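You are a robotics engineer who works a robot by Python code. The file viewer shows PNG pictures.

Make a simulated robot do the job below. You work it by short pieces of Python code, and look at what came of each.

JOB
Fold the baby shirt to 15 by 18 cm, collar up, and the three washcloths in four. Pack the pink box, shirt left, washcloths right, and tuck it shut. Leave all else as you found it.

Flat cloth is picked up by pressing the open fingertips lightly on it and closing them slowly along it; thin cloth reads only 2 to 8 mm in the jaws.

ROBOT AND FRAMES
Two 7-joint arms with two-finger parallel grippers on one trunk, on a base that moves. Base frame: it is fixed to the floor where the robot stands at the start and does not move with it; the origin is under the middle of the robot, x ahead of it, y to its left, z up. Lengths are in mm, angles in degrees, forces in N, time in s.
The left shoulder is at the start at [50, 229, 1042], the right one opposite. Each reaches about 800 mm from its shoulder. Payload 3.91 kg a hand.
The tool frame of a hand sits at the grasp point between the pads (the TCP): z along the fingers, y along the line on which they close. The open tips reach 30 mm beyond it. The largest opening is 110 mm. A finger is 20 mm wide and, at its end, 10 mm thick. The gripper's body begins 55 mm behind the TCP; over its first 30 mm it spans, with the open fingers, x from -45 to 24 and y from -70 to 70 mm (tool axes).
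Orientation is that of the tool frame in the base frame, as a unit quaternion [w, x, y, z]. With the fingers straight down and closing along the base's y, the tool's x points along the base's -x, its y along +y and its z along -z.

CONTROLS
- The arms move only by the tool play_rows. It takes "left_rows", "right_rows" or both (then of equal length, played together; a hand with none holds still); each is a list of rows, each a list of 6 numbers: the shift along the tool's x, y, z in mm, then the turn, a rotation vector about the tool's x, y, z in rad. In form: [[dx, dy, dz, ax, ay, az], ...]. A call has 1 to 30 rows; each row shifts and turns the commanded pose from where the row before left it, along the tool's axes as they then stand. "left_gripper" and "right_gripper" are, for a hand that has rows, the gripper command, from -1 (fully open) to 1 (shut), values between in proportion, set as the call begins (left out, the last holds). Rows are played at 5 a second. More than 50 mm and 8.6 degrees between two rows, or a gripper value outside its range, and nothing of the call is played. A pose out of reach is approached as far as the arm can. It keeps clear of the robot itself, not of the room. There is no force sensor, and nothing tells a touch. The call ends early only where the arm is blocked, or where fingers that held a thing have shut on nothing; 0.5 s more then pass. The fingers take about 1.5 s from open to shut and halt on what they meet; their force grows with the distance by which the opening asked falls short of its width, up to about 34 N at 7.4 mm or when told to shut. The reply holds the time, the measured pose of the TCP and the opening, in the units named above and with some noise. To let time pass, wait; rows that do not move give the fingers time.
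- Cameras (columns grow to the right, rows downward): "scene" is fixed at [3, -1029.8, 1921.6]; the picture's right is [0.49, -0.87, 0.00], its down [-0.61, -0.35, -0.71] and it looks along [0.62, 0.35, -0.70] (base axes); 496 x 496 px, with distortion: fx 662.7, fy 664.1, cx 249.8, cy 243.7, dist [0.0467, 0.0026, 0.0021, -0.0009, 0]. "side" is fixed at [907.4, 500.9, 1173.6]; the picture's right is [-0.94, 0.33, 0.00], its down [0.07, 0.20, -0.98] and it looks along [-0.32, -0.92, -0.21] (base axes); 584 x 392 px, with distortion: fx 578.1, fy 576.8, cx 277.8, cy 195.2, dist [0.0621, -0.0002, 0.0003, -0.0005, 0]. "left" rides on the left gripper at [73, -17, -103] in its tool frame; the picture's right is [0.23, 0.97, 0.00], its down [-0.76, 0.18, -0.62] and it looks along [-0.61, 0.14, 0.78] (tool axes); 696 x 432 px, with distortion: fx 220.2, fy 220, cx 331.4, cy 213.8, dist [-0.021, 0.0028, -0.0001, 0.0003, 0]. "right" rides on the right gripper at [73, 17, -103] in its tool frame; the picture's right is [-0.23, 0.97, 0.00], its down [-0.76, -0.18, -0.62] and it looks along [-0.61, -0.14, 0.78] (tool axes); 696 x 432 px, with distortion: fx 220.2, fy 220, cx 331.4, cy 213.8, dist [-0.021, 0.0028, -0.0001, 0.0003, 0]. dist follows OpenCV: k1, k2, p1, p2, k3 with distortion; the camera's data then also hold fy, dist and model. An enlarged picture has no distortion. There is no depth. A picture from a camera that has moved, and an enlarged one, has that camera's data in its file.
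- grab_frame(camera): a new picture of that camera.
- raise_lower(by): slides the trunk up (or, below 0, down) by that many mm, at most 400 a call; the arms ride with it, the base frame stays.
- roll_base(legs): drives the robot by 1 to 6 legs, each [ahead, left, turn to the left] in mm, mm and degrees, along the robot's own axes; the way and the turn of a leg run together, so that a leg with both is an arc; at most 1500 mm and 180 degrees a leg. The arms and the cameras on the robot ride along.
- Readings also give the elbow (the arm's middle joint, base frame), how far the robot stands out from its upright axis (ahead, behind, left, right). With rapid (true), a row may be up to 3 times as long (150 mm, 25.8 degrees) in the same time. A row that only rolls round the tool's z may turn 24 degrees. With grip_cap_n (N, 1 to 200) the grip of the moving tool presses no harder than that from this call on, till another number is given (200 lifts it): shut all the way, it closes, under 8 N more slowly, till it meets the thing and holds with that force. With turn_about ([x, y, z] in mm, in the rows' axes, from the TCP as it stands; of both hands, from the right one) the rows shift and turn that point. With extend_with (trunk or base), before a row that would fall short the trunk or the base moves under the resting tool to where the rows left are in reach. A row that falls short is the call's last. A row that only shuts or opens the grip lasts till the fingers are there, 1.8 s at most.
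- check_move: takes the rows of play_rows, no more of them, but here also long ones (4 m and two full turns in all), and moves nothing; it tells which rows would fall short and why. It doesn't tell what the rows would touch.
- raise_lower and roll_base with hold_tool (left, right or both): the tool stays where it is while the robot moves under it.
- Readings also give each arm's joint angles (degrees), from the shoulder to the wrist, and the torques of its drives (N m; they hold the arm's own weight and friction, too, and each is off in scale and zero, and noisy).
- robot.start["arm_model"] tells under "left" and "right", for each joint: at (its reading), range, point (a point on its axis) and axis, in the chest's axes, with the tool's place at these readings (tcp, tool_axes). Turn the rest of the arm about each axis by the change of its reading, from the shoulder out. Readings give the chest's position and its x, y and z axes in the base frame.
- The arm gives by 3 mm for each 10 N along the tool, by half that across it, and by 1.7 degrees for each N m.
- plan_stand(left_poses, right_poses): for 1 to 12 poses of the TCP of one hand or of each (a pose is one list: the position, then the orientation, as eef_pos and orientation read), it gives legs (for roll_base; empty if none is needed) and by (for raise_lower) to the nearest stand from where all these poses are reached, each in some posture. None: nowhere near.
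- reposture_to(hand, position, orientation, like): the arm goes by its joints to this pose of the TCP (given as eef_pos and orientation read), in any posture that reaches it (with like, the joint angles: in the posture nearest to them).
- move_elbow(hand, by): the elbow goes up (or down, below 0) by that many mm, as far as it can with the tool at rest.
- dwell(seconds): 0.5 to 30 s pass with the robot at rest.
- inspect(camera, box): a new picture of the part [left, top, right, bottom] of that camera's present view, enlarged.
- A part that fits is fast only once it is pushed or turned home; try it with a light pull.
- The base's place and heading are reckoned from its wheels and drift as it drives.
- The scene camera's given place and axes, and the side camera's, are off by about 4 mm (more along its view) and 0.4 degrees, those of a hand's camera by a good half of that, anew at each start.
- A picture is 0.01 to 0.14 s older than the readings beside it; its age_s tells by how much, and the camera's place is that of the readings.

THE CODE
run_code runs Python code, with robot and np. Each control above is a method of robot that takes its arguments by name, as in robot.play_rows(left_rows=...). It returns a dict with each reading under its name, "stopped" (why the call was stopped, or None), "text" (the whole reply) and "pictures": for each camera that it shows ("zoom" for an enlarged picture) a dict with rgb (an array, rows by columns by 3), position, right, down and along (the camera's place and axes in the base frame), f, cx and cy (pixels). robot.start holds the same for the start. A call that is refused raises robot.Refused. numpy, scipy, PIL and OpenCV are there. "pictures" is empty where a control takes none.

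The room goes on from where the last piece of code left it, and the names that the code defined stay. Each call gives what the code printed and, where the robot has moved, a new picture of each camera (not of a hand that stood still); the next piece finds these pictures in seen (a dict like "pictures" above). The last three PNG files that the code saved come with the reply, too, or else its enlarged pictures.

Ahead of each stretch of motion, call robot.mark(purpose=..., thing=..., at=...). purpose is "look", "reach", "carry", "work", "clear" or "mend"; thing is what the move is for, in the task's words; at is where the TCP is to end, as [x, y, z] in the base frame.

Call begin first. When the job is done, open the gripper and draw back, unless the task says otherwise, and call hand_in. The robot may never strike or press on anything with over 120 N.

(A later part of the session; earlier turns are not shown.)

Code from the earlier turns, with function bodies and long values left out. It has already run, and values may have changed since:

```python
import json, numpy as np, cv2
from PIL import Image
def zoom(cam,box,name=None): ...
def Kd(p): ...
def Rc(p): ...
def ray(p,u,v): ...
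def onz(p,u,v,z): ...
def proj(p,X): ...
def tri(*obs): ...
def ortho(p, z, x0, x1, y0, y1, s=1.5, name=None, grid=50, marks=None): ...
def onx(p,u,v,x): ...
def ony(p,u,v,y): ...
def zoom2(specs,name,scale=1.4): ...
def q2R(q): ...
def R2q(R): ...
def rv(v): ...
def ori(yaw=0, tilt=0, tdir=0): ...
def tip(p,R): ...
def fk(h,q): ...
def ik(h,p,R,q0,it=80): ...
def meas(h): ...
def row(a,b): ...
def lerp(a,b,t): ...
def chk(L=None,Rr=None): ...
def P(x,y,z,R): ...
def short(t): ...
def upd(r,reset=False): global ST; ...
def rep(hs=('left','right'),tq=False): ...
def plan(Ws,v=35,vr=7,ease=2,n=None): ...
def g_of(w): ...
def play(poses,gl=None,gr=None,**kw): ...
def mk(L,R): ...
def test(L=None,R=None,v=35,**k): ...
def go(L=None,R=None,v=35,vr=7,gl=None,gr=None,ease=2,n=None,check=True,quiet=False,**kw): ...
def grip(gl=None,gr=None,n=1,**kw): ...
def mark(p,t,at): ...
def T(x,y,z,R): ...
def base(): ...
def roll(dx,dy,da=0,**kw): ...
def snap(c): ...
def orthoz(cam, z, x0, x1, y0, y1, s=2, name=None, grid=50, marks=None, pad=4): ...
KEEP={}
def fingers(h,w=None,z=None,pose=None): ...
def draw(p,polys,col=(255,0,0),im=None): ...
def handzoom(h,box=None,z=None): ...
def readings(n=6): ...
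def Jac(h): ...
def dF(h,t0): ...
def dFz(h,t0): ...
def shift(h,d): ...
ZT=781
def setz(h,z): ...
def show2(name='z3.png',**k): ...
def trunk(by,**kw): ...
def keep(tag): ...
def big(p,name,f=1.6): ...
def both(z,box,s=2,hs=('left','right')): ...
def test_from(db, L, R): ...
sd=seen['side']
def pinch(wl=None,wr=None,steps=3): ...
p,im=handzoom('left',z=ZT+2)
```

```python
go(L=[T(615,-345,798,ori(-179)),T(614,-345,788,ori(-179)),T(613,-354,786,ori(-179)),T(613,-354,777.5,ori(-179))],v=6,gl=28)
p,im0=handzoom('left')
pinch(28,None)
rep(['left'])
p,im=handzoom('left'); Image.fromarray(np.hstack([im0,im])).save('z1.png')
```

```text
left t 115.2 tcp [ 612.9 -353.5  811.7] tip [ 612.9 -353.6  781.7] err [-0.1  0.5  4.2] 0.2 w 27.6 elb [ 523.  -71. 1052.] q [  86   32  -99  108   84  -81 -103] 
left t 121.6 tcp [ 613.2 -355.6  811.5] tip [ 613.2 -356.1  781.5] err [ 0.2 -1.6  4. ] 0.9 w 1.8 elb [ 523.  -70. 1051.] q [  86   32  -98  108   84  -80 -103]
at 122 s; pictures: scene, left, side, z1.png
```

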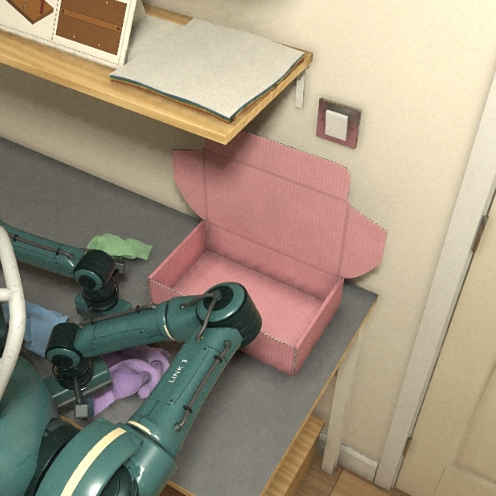

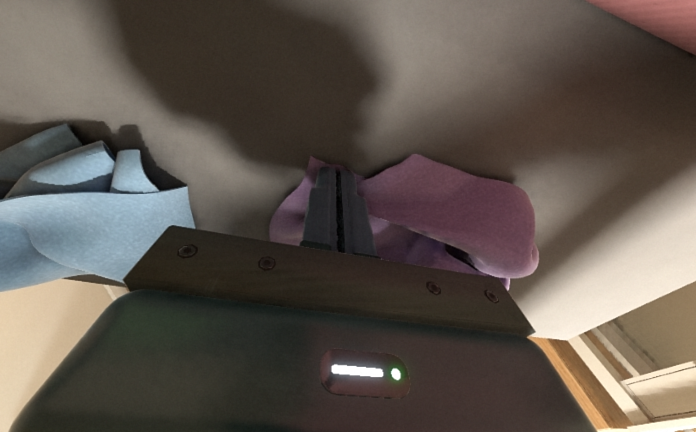

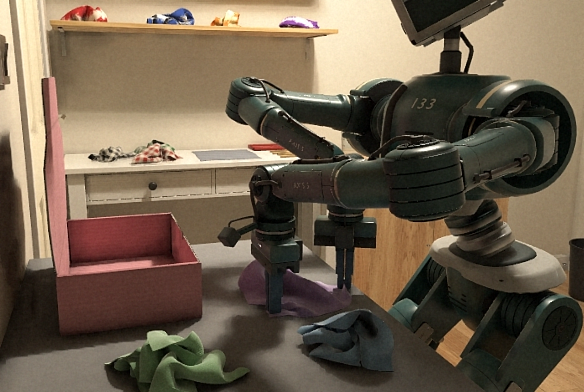

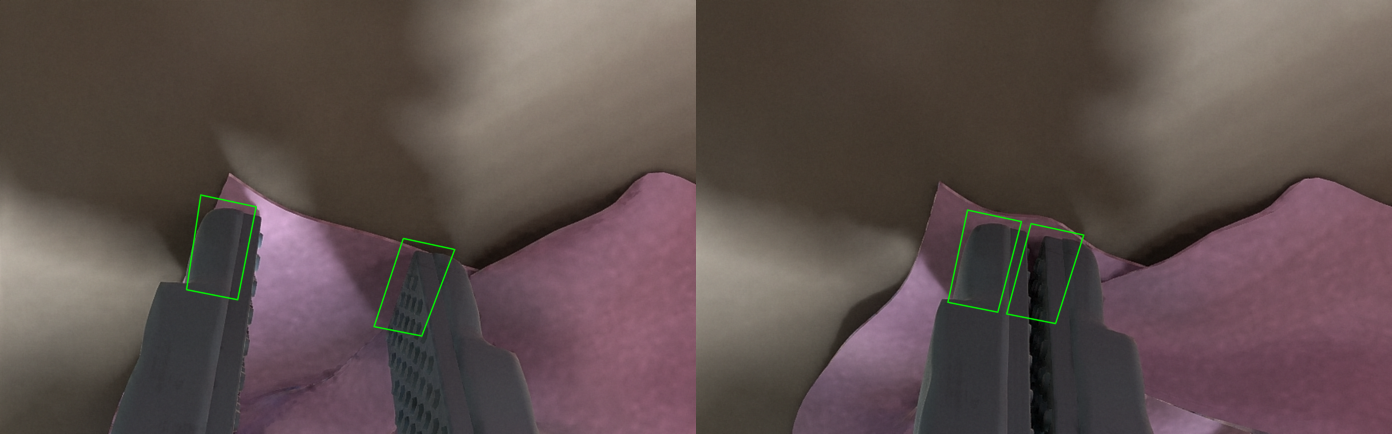

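```python
mark('work','purple washcloth',[540,-440,1110])
go(L=[T(608,-352,835,ori(-170))],R=[T(460,-440,835,ori(65))],v=14)
a=zoom('left',[200,60,520,290]);b=zoom('right',[120,70,440,290])
Image.fromarray(np.hstack([a['rgb'],b['rgb']])).save('z1.png')
big(zoom('side',[225,215,375,335]),'z2.png')
```

```text
left t 123.3 tcp [ 607.8 -351.2  865.1] tip [ 607.8 -351.3  835.1] err [-0.2  0.8  0.1] 0.3 w 0.0 elb [ 520.  -64. 1079.] q [ 92  34 -95 111  90 -85 -93] 
right t 123.3 tcp [ 460.9 -439.5  865.3] tip [ 460.8 -439.4  835.3] err [0.9 0.5 0.3] 0.3 w 2.3 elb [ 556. -709. 1150.] q [ 106    9 -105  125   96  -71   48]
at 123 s; pictures: scene, right, left, side, z1.png, z2.png
```

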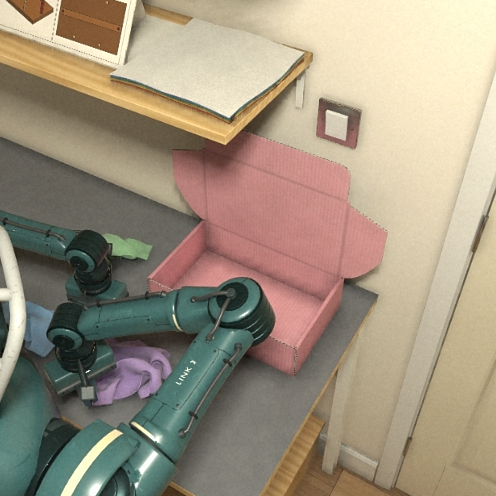

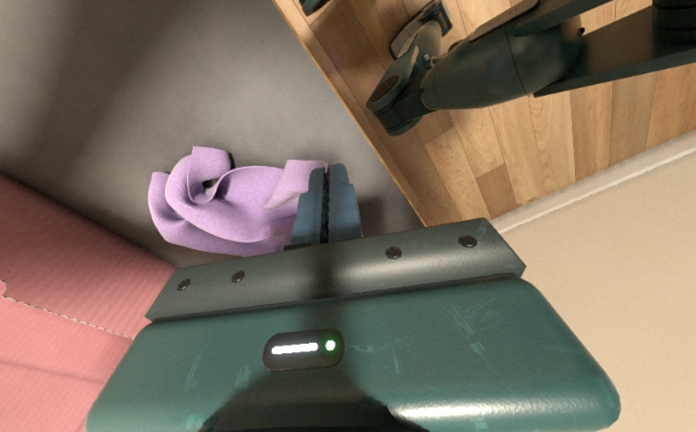

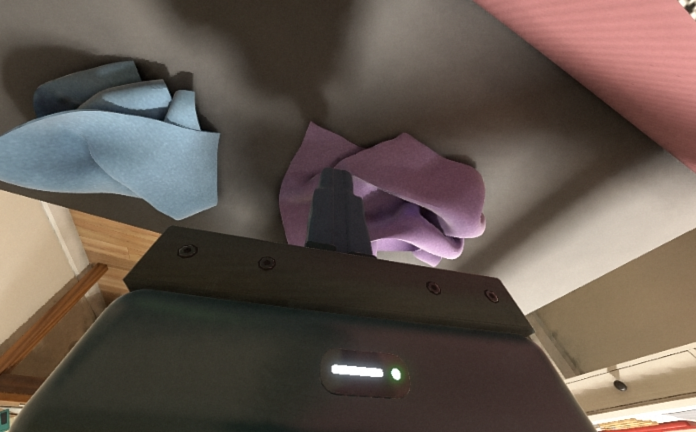

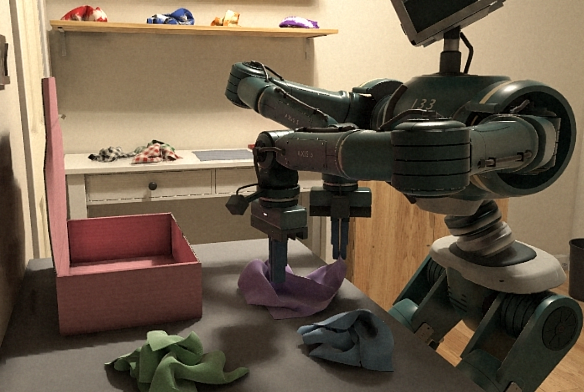

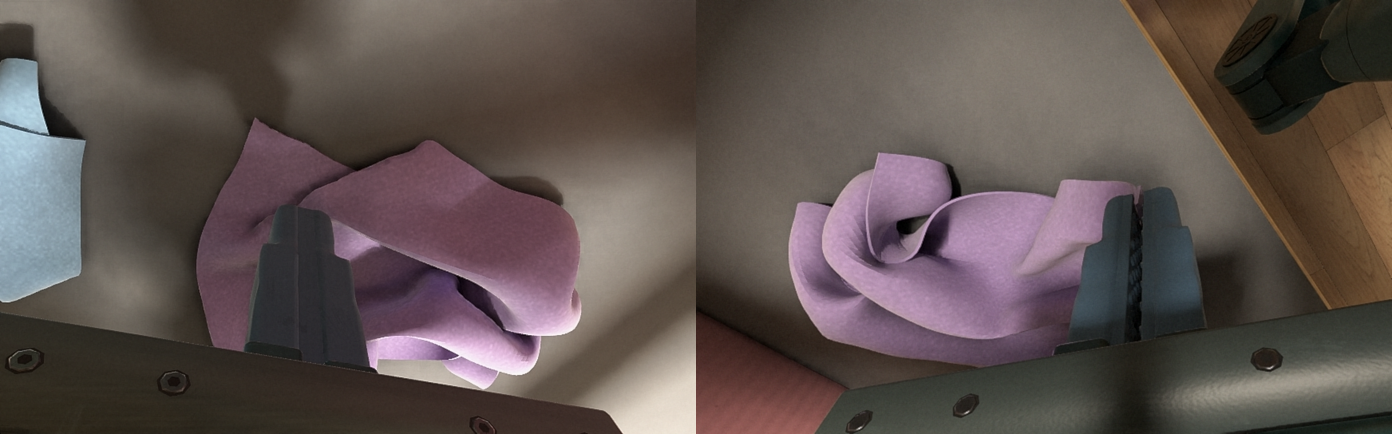

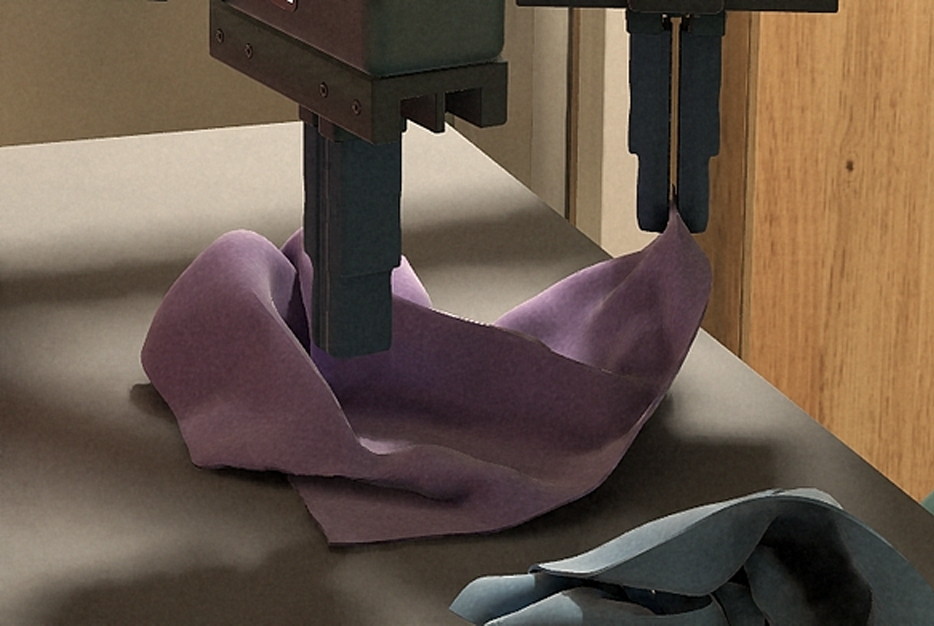

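```python
orthoz('left',ZT+3,530,670,-430,-290,6,'o1.png',grid=10);
orthoz('scene',ZT+3,430,670,-540,-290,3,'o2.png',grid=50);
```

```text
at 123 s; pictures: o1.png, o2.png
```

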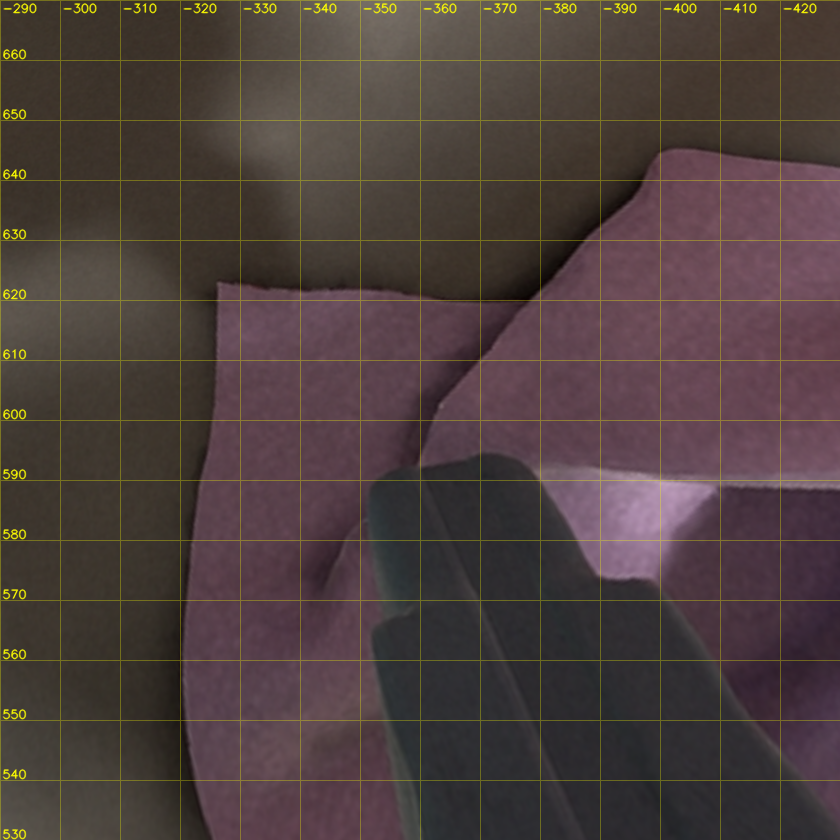

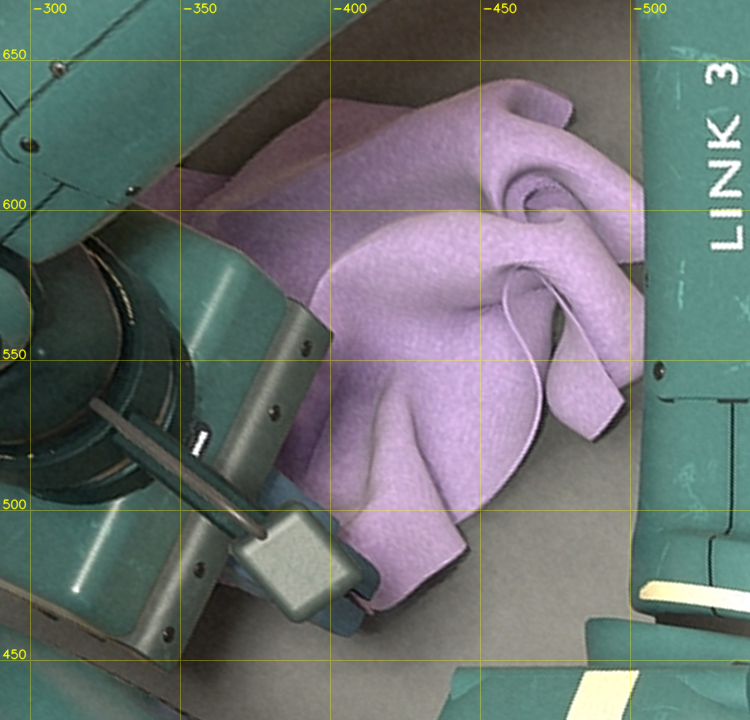

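```python
mark('mend','purple washcloth',[612,-336,810])
go(L=[T(612,-336,812,ori(-179)),T(612,-336,779,ori(-179))],v=[12,9],gl=32)
p,im0=handzoom('left')
pinch(32,None)
rep(['left'])
p,im=handzoom('left'); Image.fromarray(np.hstack([im0,im])).save('z1.png')
```

```text
left t 125.1 tcp [ 611.5 -335.   811.2] tip [ 611.4 -335.2  781.2] err [-0.5  1.   2.2] 0.4 w 31.8 elb [ 514.  -55. 1052.] q [  86   36  -99  110   84  -80 -105] 
left t 127.1 tcp [ 611.9 -336.5  811.5] tip [ 612.  -336.6  781.5] err [-0.1 -0.5  2.5] 0.4 w 2.3 elb [ 514.  -56. 1052.] q [  86   36  -99  110   83  -80 -104]
at 127 s; pictures: scene, left, side, z1.png
```

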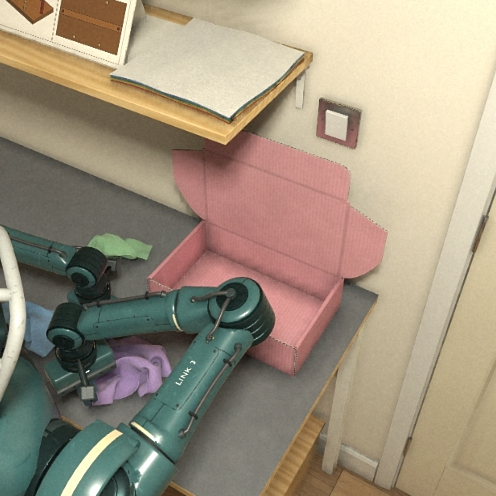

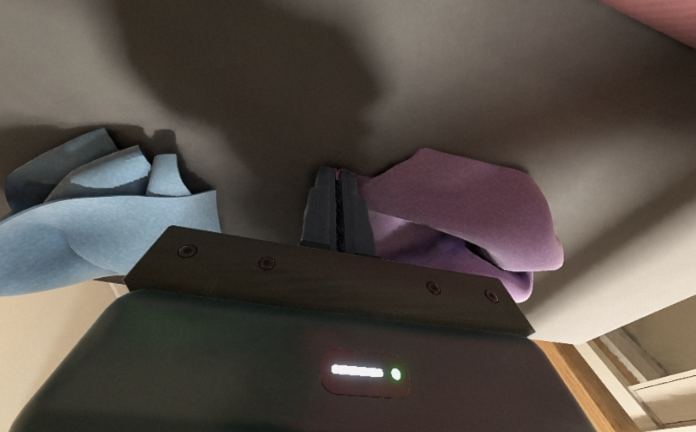

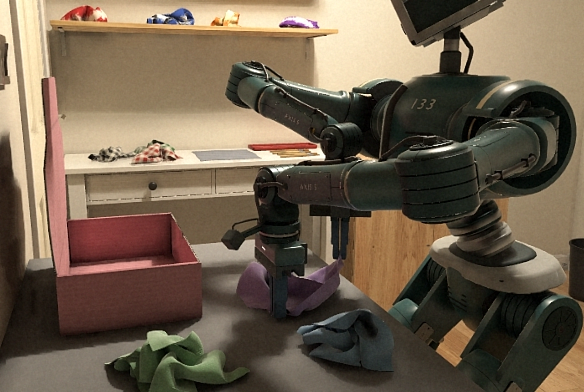

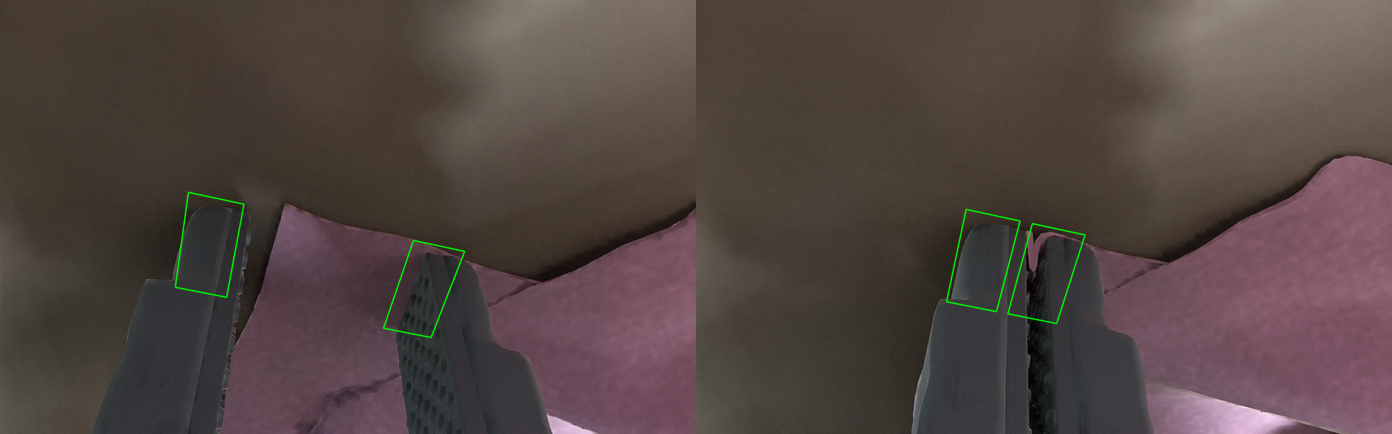

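```python
mark('work','purple washcloth',[480,-443,1100])
go(L=[T(585,-355,890,ori(-150)),T(525,-405,1005,ori(-115)),T(485,-441,1075,ori(-90))],R=[T(465,-500,905,ori(72)),T(478,-605,1005,ori(83)),T(485,-666,1075,ori(90))],v=28,quiet=True)
rep(tq=True)
big(zoom('side',[270,130,450,320]),'z1.png')
a=zoom('left',[220,40,450,260]);b=zoom('right',[210,40,440,260])
Image.fromarray(np.hstack([a['rgb'],b['rgb']])).save('z2.png')
```

```text
left t 130.5 tcp [ 484.7 -440.3 1105.6] tip [ 484.6 -440.3 1075.6] err [-0.3  0.7  0.6] 0.3 w 2.3 elb [ 498. -143. 1246.] q [125  18 -80 108 128 -97   6] [10.06, 1.54, 4.74, -3.41, -0.06, 0.0, 0.0]
right t 130.5 tcp [ 485.2 -665.6 1104.6] tip [ 485.3 -665.6 1074.6] err [ 0.2  0.4 -0.4] 0.4 w 2.3 elb [ 403. -931. 1180.] q [ 126   58  -80  125  130 -110  -14] [8.54, -3.61, 4.2, -3.56, 0.1, -0.11, -0.07]
at 132 s; pictures: scene, right, left, side, z1.png, z2.png
```

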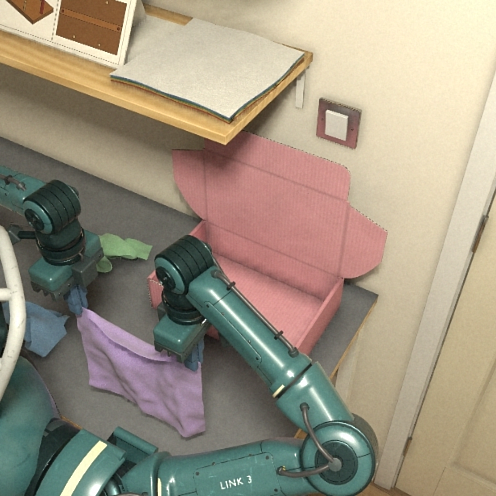

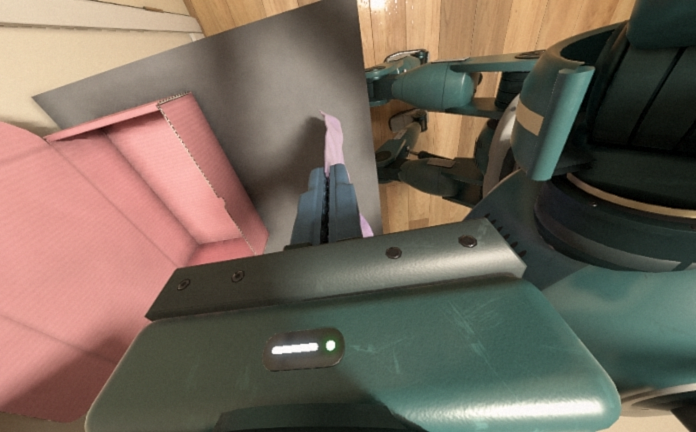

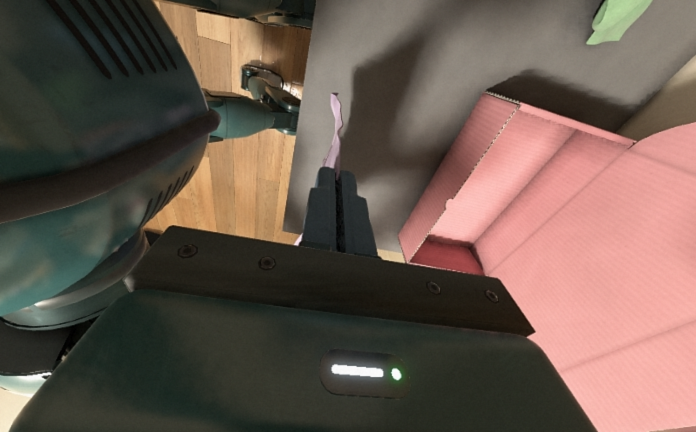

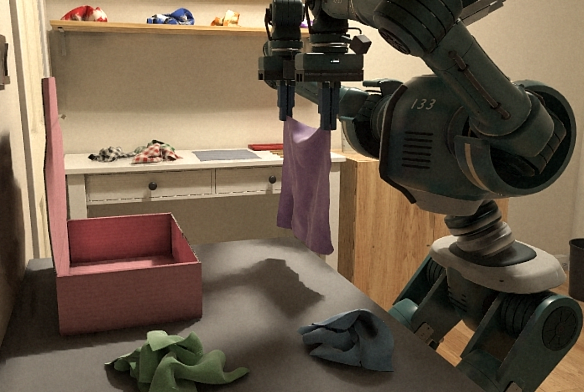

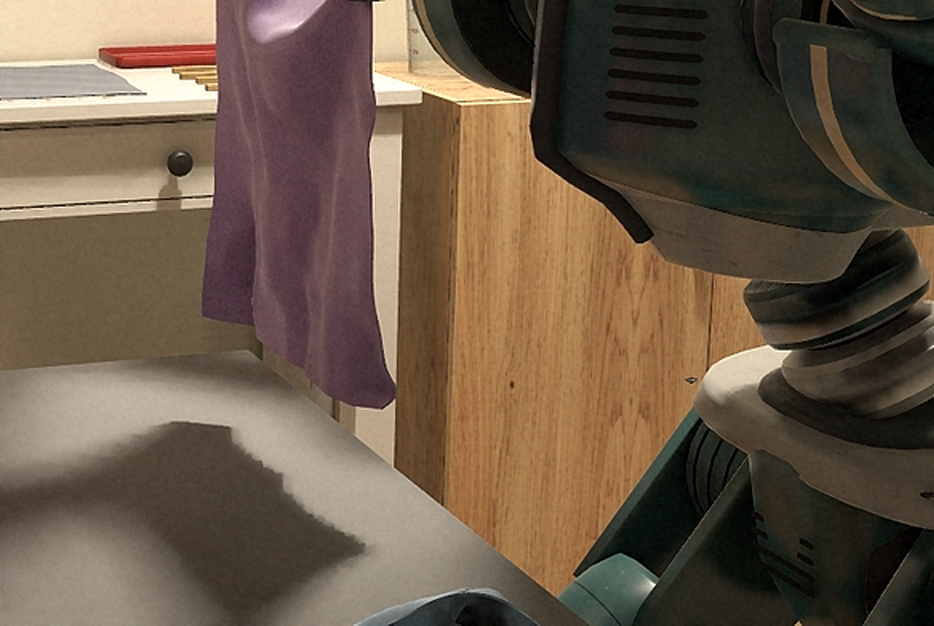

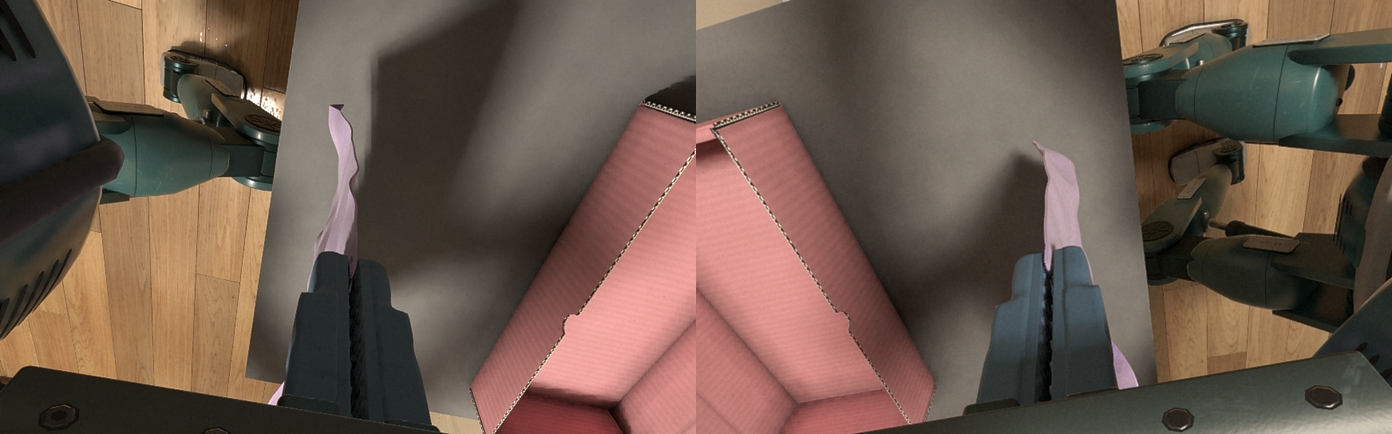

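```python
def plane_view(p,O,U,V,u0,u1,v0,v1,s=2,name=None,grid=50):
    O,U,V=map(lambda a:np.array(a,float),(O,U,V))
    W=int(abs(u1-u0)*s);H=int(abs(v1-v0)*s)
    uu,vv=np.meshgrid(np.linspace(u0,u1,W),np.linspace(v0,v1,H))
    uv=proj(p,O+uu.reshape(-1,1)*U+vv.reshape(-1,1)*V).astype(np.float32)
    im=cv2.remap(p['rgb'],uv[:,0].reshape(H,W),uv[:,1].reshape(H,W),cv2.INTER_CUBIC);ov=im.copy()
    us=[u for u in range(-2000,2000,grid) if min(u0,u1)<=u<=max(u0,u1)];vs=[v for v in range(-2000,2000,grid) if min(v0,v1)<=v<=max(v0,v1)]
    for u in us: c=int((u-u0)/(u1-u0)*W);cv2.line(ov,(c,0),(c,H),(255,255,0),1)
    for v in vs: r=int((v-v0)/(v1-v0)*H);cv2.line(ov,(0,r),(W,r),(255,255,0),1)
    im=cv2.addWeighted(ov,.3,im,.7,0)
    for u in us: cv2.putText(im,str(u),(int((u-u0)/(u1-u0)*W)+2,12),0,.4,(255,255,0),1,cv2.LINE_AA)
    for v in vs: cv2.putText(im,str(v),(2,int((v-v0)/(v1-v0)*H)-2),0,.4,(255,255,0),1,cv2.LINE_AA)
    if name: Image.fromarray(im).save(name)
    return im
zs=zoom('scene',[60,285,225,450]);zd=zoom('side',[255,95,375,270])
a=plane_view(zs,[477,0,0],[0,1,0],[0,0,1],-380,-730,1130,780,2)
b=plane_view(zd,[477,0,0],[0,1,0],[0,0,1],-380,-730,1130,780,2)
Image.fromarray(np.hstack([a,b])).save('o1.png')
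sc=seen['scene'];sd=seen['side']
print('left bottom',tri((sc,90,385),(sd,334,251)),'right bottom',tri((sc,205,432),(sd,279,226)))
```

```text
left bottom (array([ 471.5, -422.3,  853.7]), [3.2, 3.2]) right bottom (array([ 497.5, -658.2,  844. ]), [1.0, 1.0])
at 132 s; pictures: o1.png
```

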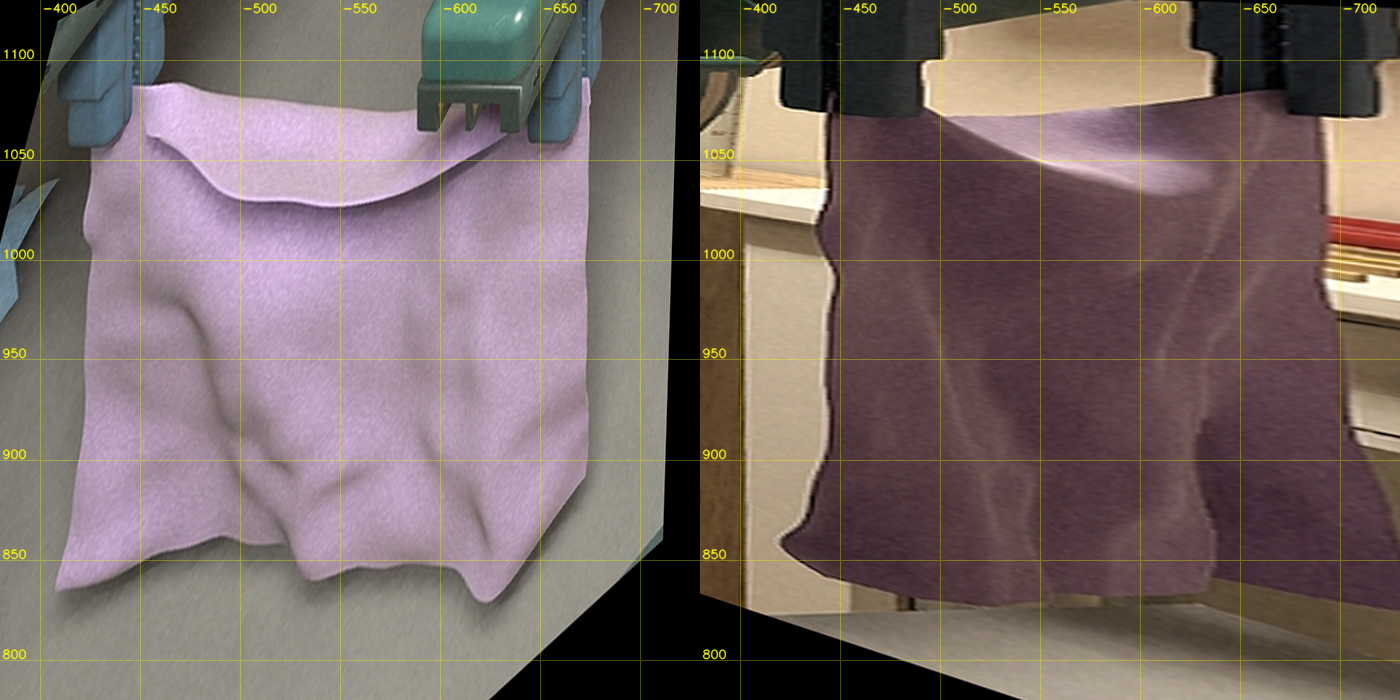

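```python
mark('work','purple washcloth',[635,-440,900])
xs=[(468,1040),(466,1016),(497,1003),(560,950),(612,900),(640,868)]
go(L=[T(x,-439,z,ori(-90)) for x,z in xs],R=[T(x,-668,z,ori(90)) for x,z in xs],v=22)
keep('purple laid')
both(ZT+3,(410,720,-740,-370),2.5)
```

```text
left t 135.6 tcp [ 639.7 -438.6  898.4] tip [ 639.6 -438.6  868.4] err [-0.3  0.4  0.4] 0.2 w 2.3 elb [ 551. -155. 1129.] q [ 102   16 -101   94  101  -82  -14] 
right t 135.6 tcp [ 640.6 -667.6  897.6] tip [ 640.6 -667.7  867.6] err [ 0.6  0.4 -0.4] 0.2 w 2.3 elb [ 464. -909. 1100.] q [ 99  52 -98 110  95 -88 -32]
at 136 s; pictures: scene, right, left, side, o1.png, o2.png
```

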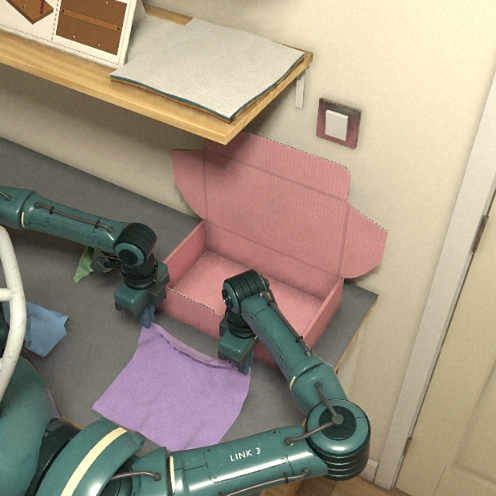

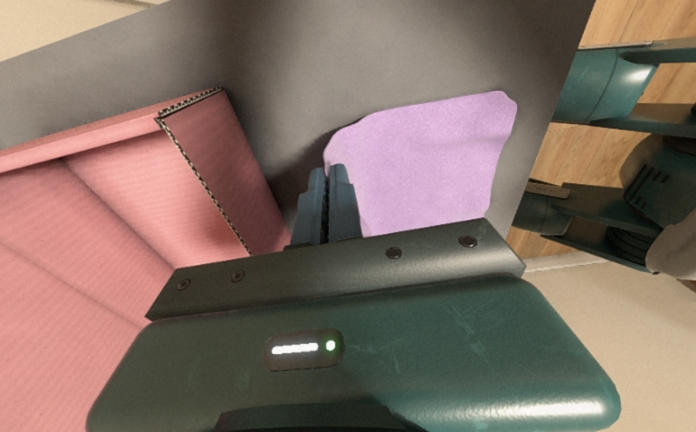

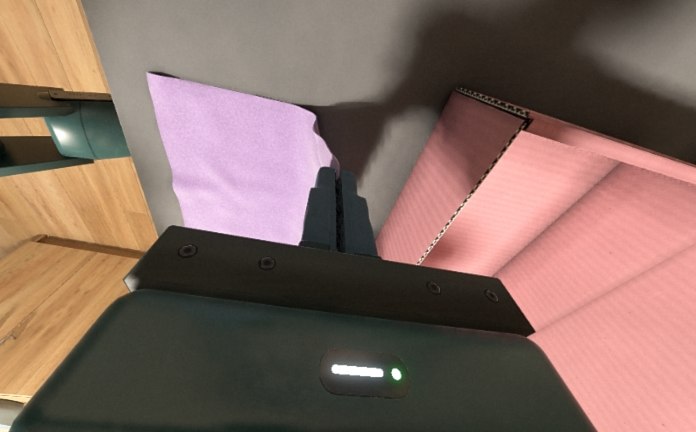

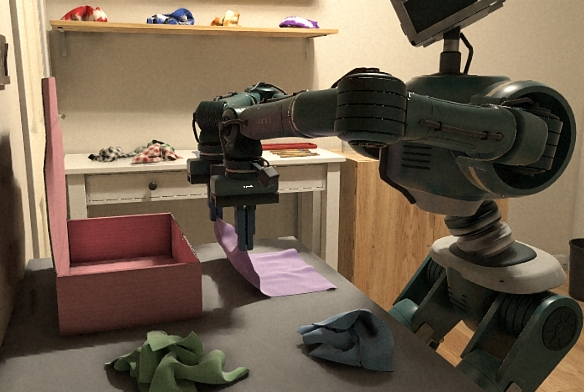

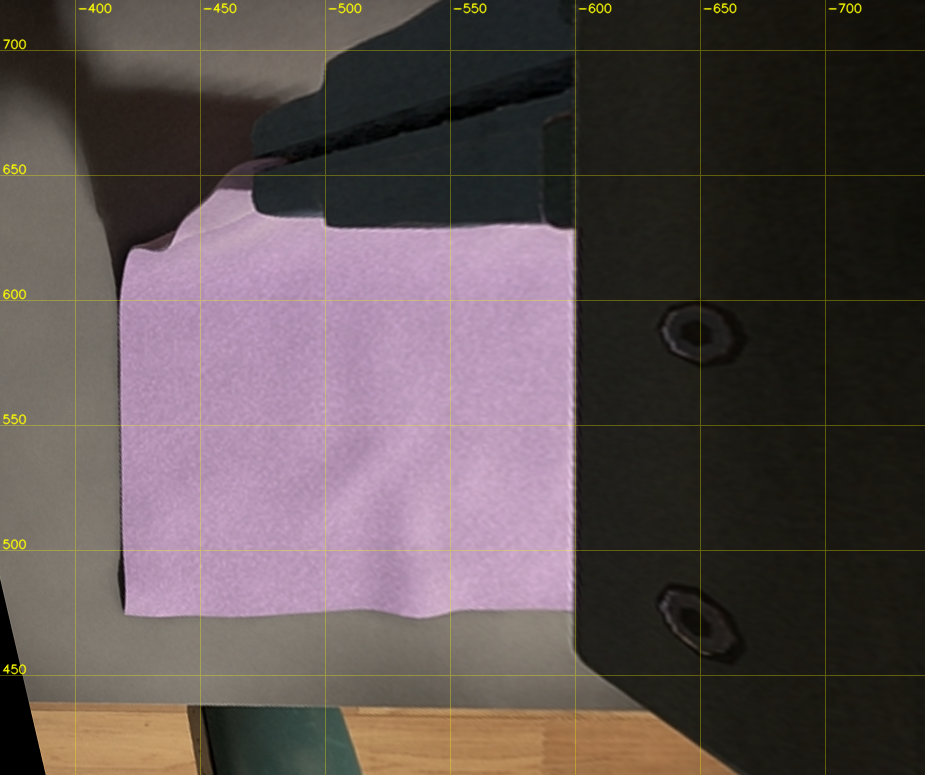

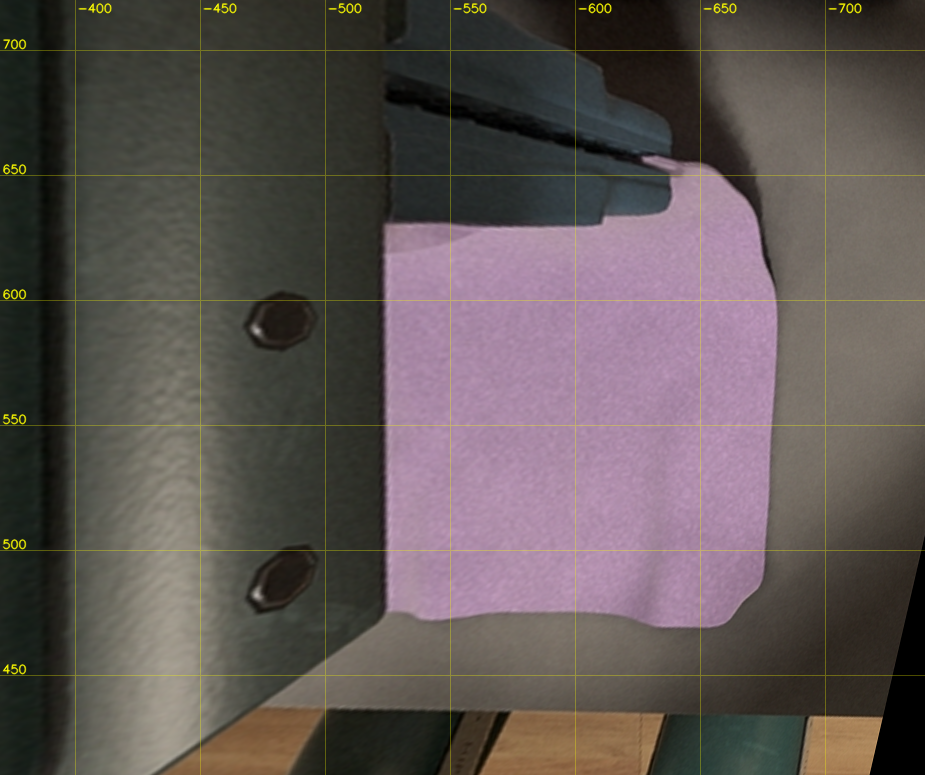

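```python
a=zoom('right',[455,70,545,140]);b=zoom('side',[280,235,345,300])
big(a,'z1.png',1.2);big(b,'z2.png',1.2)
```

```text
at 136 s; pictures: z1.png, z2.png
```

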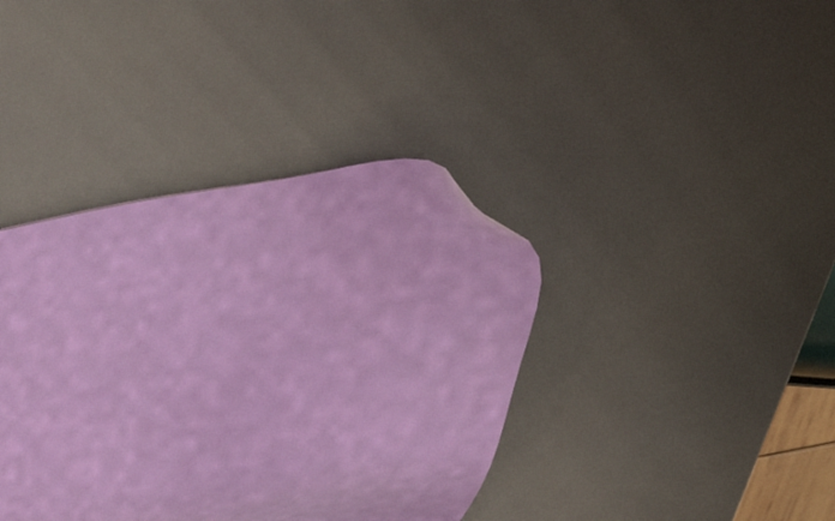

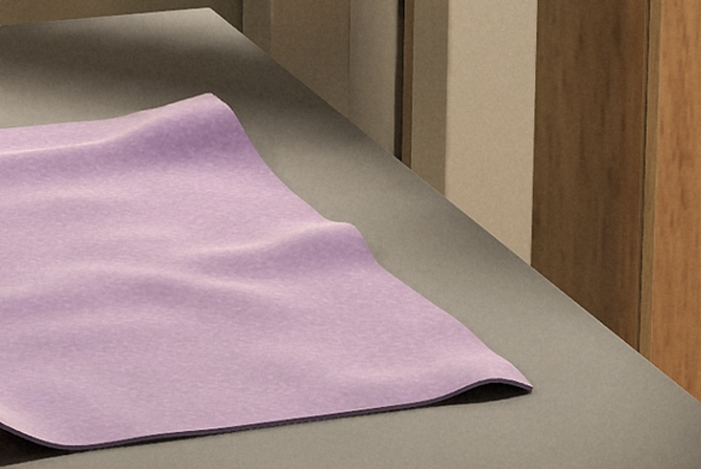

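```python
mark('work','purple washcloth',[510,-440,822])
xs=[(662,866),(645,893),(590,895)]
go(L=[T(x,-437,z,ori(-90)) for x,z in xs],R=[T(x,-667,z,ori(90)) for x,z in xs],v=16)
both(ZT+3,(410,720,-740,-370),2.5)
```

```text
left t 137.9 tcp [ 590.5 -436.3  925.3] tip [ 590.4 -436.3  895.3] err [0.5 0.7 0.3] 0.2 w 2.3 elb [ 543. -141. 1148.] q [105  18 -98 105 103 -83  -6] 
right t 137.9 tcp [ 590.7 -665.8  924.7] tip [ 590.7 -665.9  894.7] err [ 0.7  1.2 -0.3] 0.2 w 2.3 elb [ 442. -926. 1110.] q [102  57 -96 121  98 -90 -26]
at 138 s; pictures: scene, right, left, side, o1.png, o2.png
```

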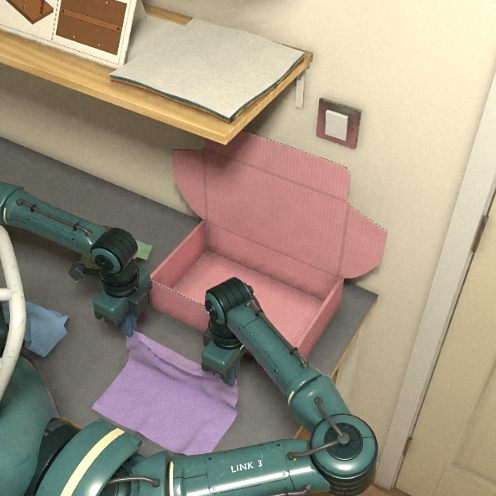

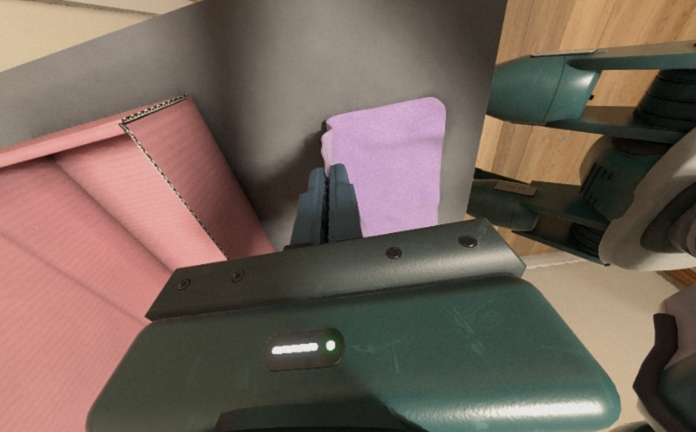

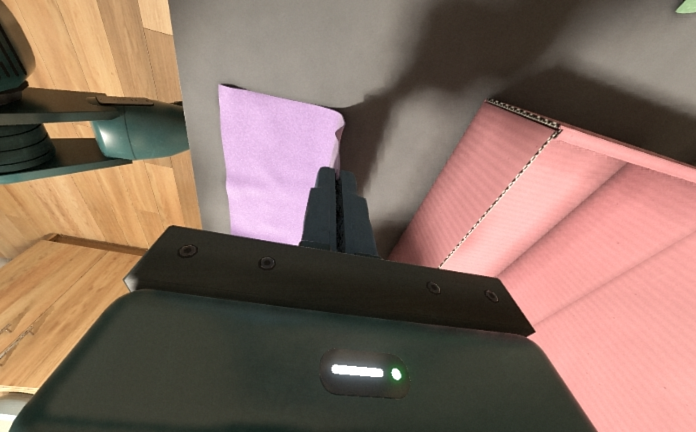

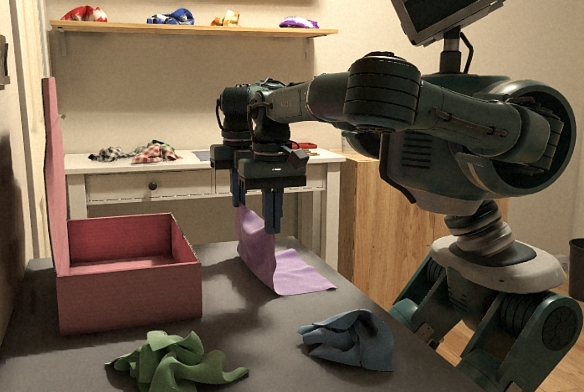

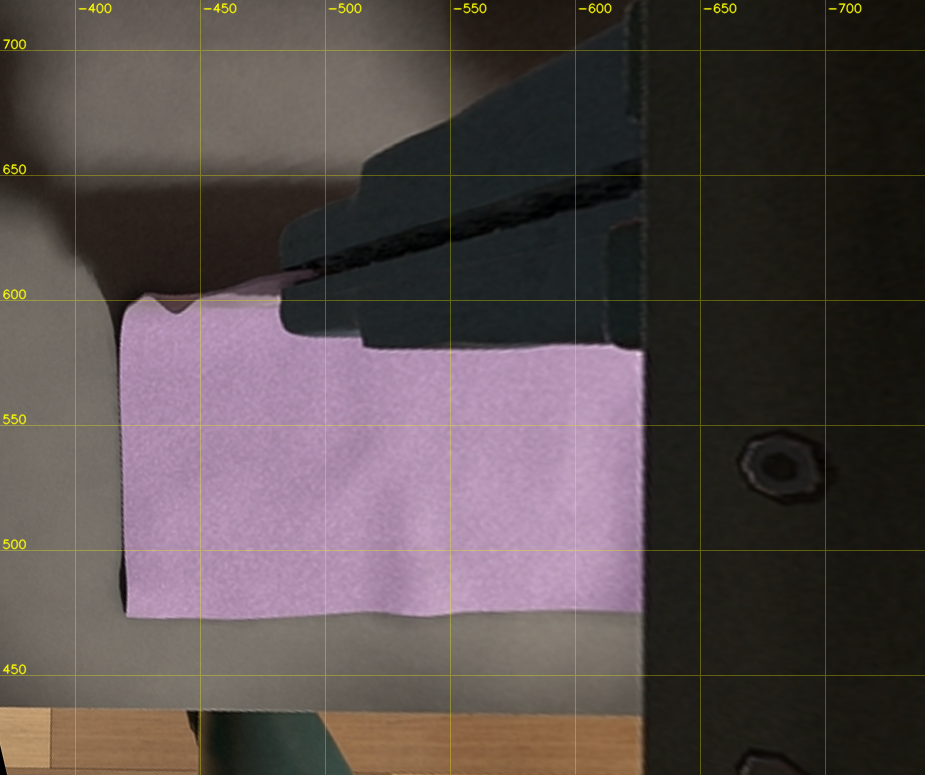

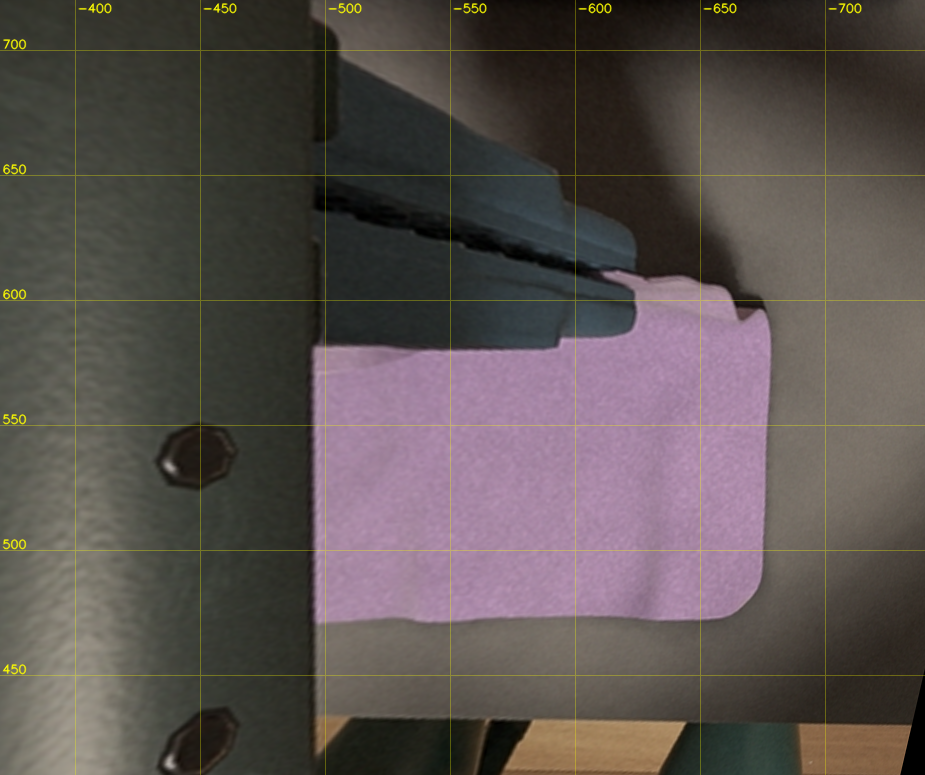

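```python
xs=[(542,872),(506,830),(490,789)]
go(L=[T(x,-432,z,ori(-90)) for x,z in xs],R=[T(x,-661,z,ori(90)) for x,z in xs],v=16)
show2('z1.png',box=[190,60,480,260])
```

```text
left t 140.7 tcp [ 489.5 -431.8  819.5] tip [ 489.4 -431.8  789.5] err [-0.5  0.2  0.5] 0.3 w 2.3 elb [ 554. -154. 1106.] q [  98   16 -110  124   87  -71   17] 
right t 140.7 tcp [ 491.1 -659.2  821.1] tip [ 491.2 -659.2  791.1] err [1.1 1.8 2.1] 0.3 w 2.3 elb [ 417. -945. 1066.] q [  89   63 -105  141   77  -80  -11]
at 141 s; pictures: scene, right, left, side, z1.png
```

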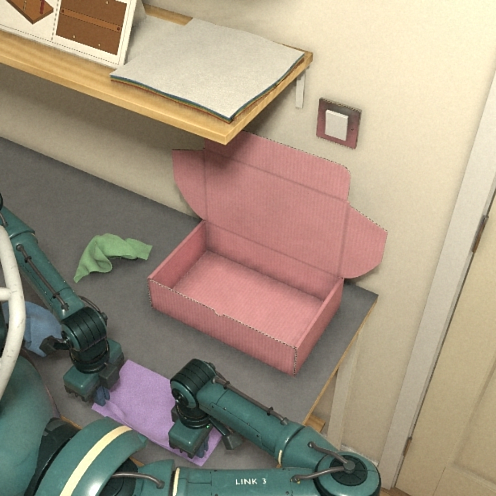

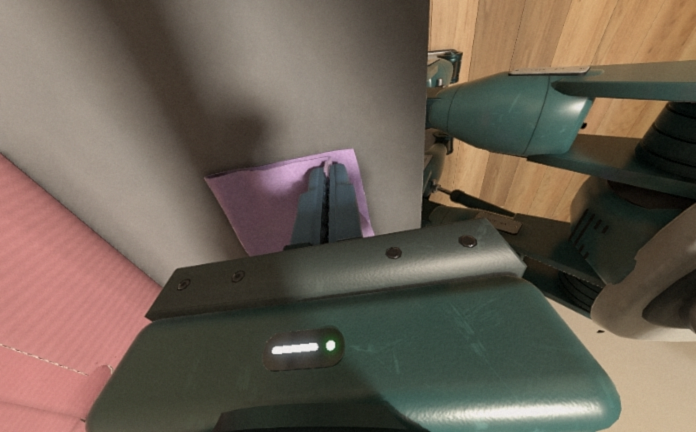

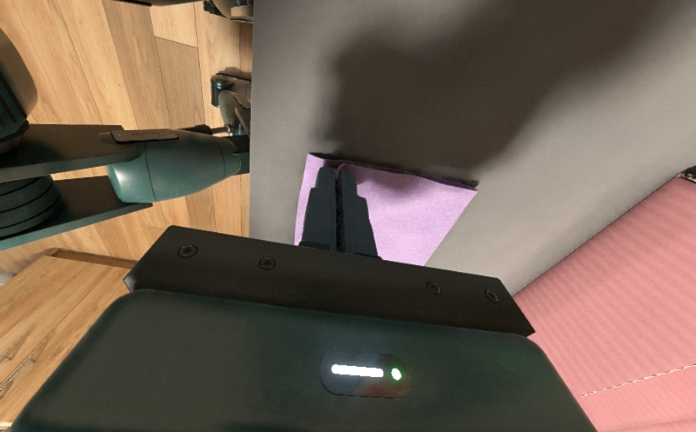

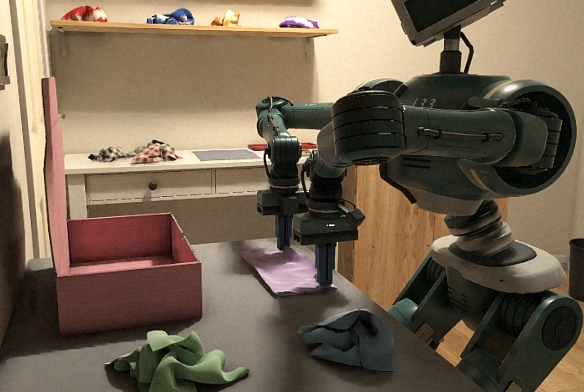

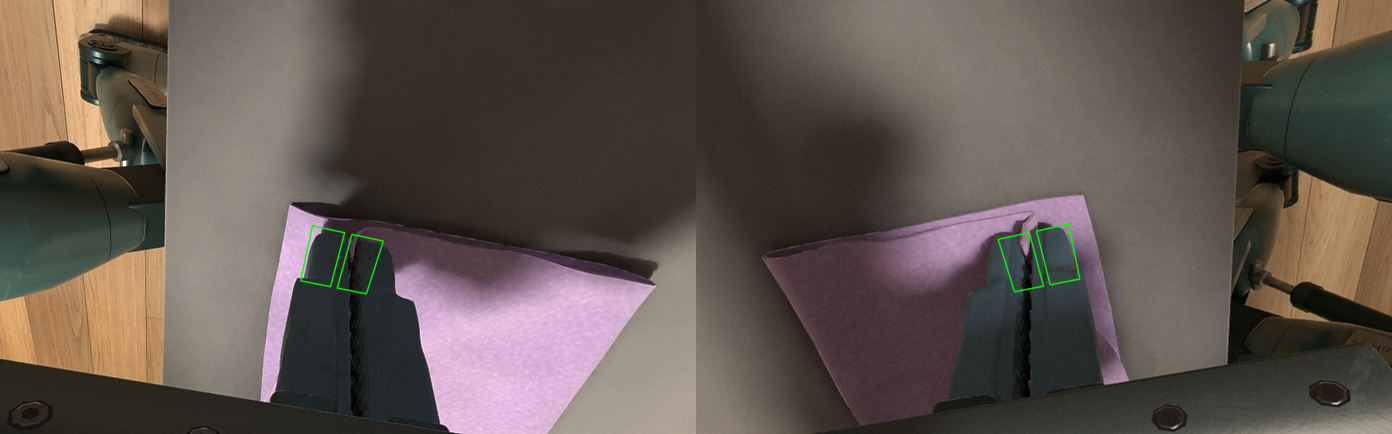

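```python
mark('clear','purple washcloth',[560,-260,980])
go(L=[T(488,-431,787,ori(-90))],R=[T(488,-662,787,ori(90))],gl=22,gr=22,n=4,quiet=True)
go(L=[T(487,-431,825,ori(-90)),T(520,-330,920,ori(-70)),T(560,-230,960,ori(-50))],R=[T(489,-662,825,ori(90)),T(530,-600,900,ori(45)),T(545,-520,900,ori(10))],v=[14,36,36],gl=30,gr=32)
keep('purple half')
orthoz('right',ZT+5,440,640,-700,-390,3,'o1.png');orthoz('scene',ZT+5,440,640,-700,-390,3,'o2.png');
```

```text
left t 146.3 tcp [ 559.4 -229.1  990.2] tip [ 559.3 -229.2  960.2] err [-0.6  0.9  0.2] 0.3 w 30.2 elb [ 413.   32. 1153.] q [117  58 -99 123 110 -94  14] 
right t 146.3 tcp [ 546.2 -518.8  929.8] tip [ 546.2 -518.9  899.8] err [ 1.2  1.2 -0.2] 0.3 w 32.3 elb [ 526. -818. 1142.] q [105  30 -96 121 102 -85  80]
at 146 s; pictures: scene, right, left, side, o1.png, o2.png
```

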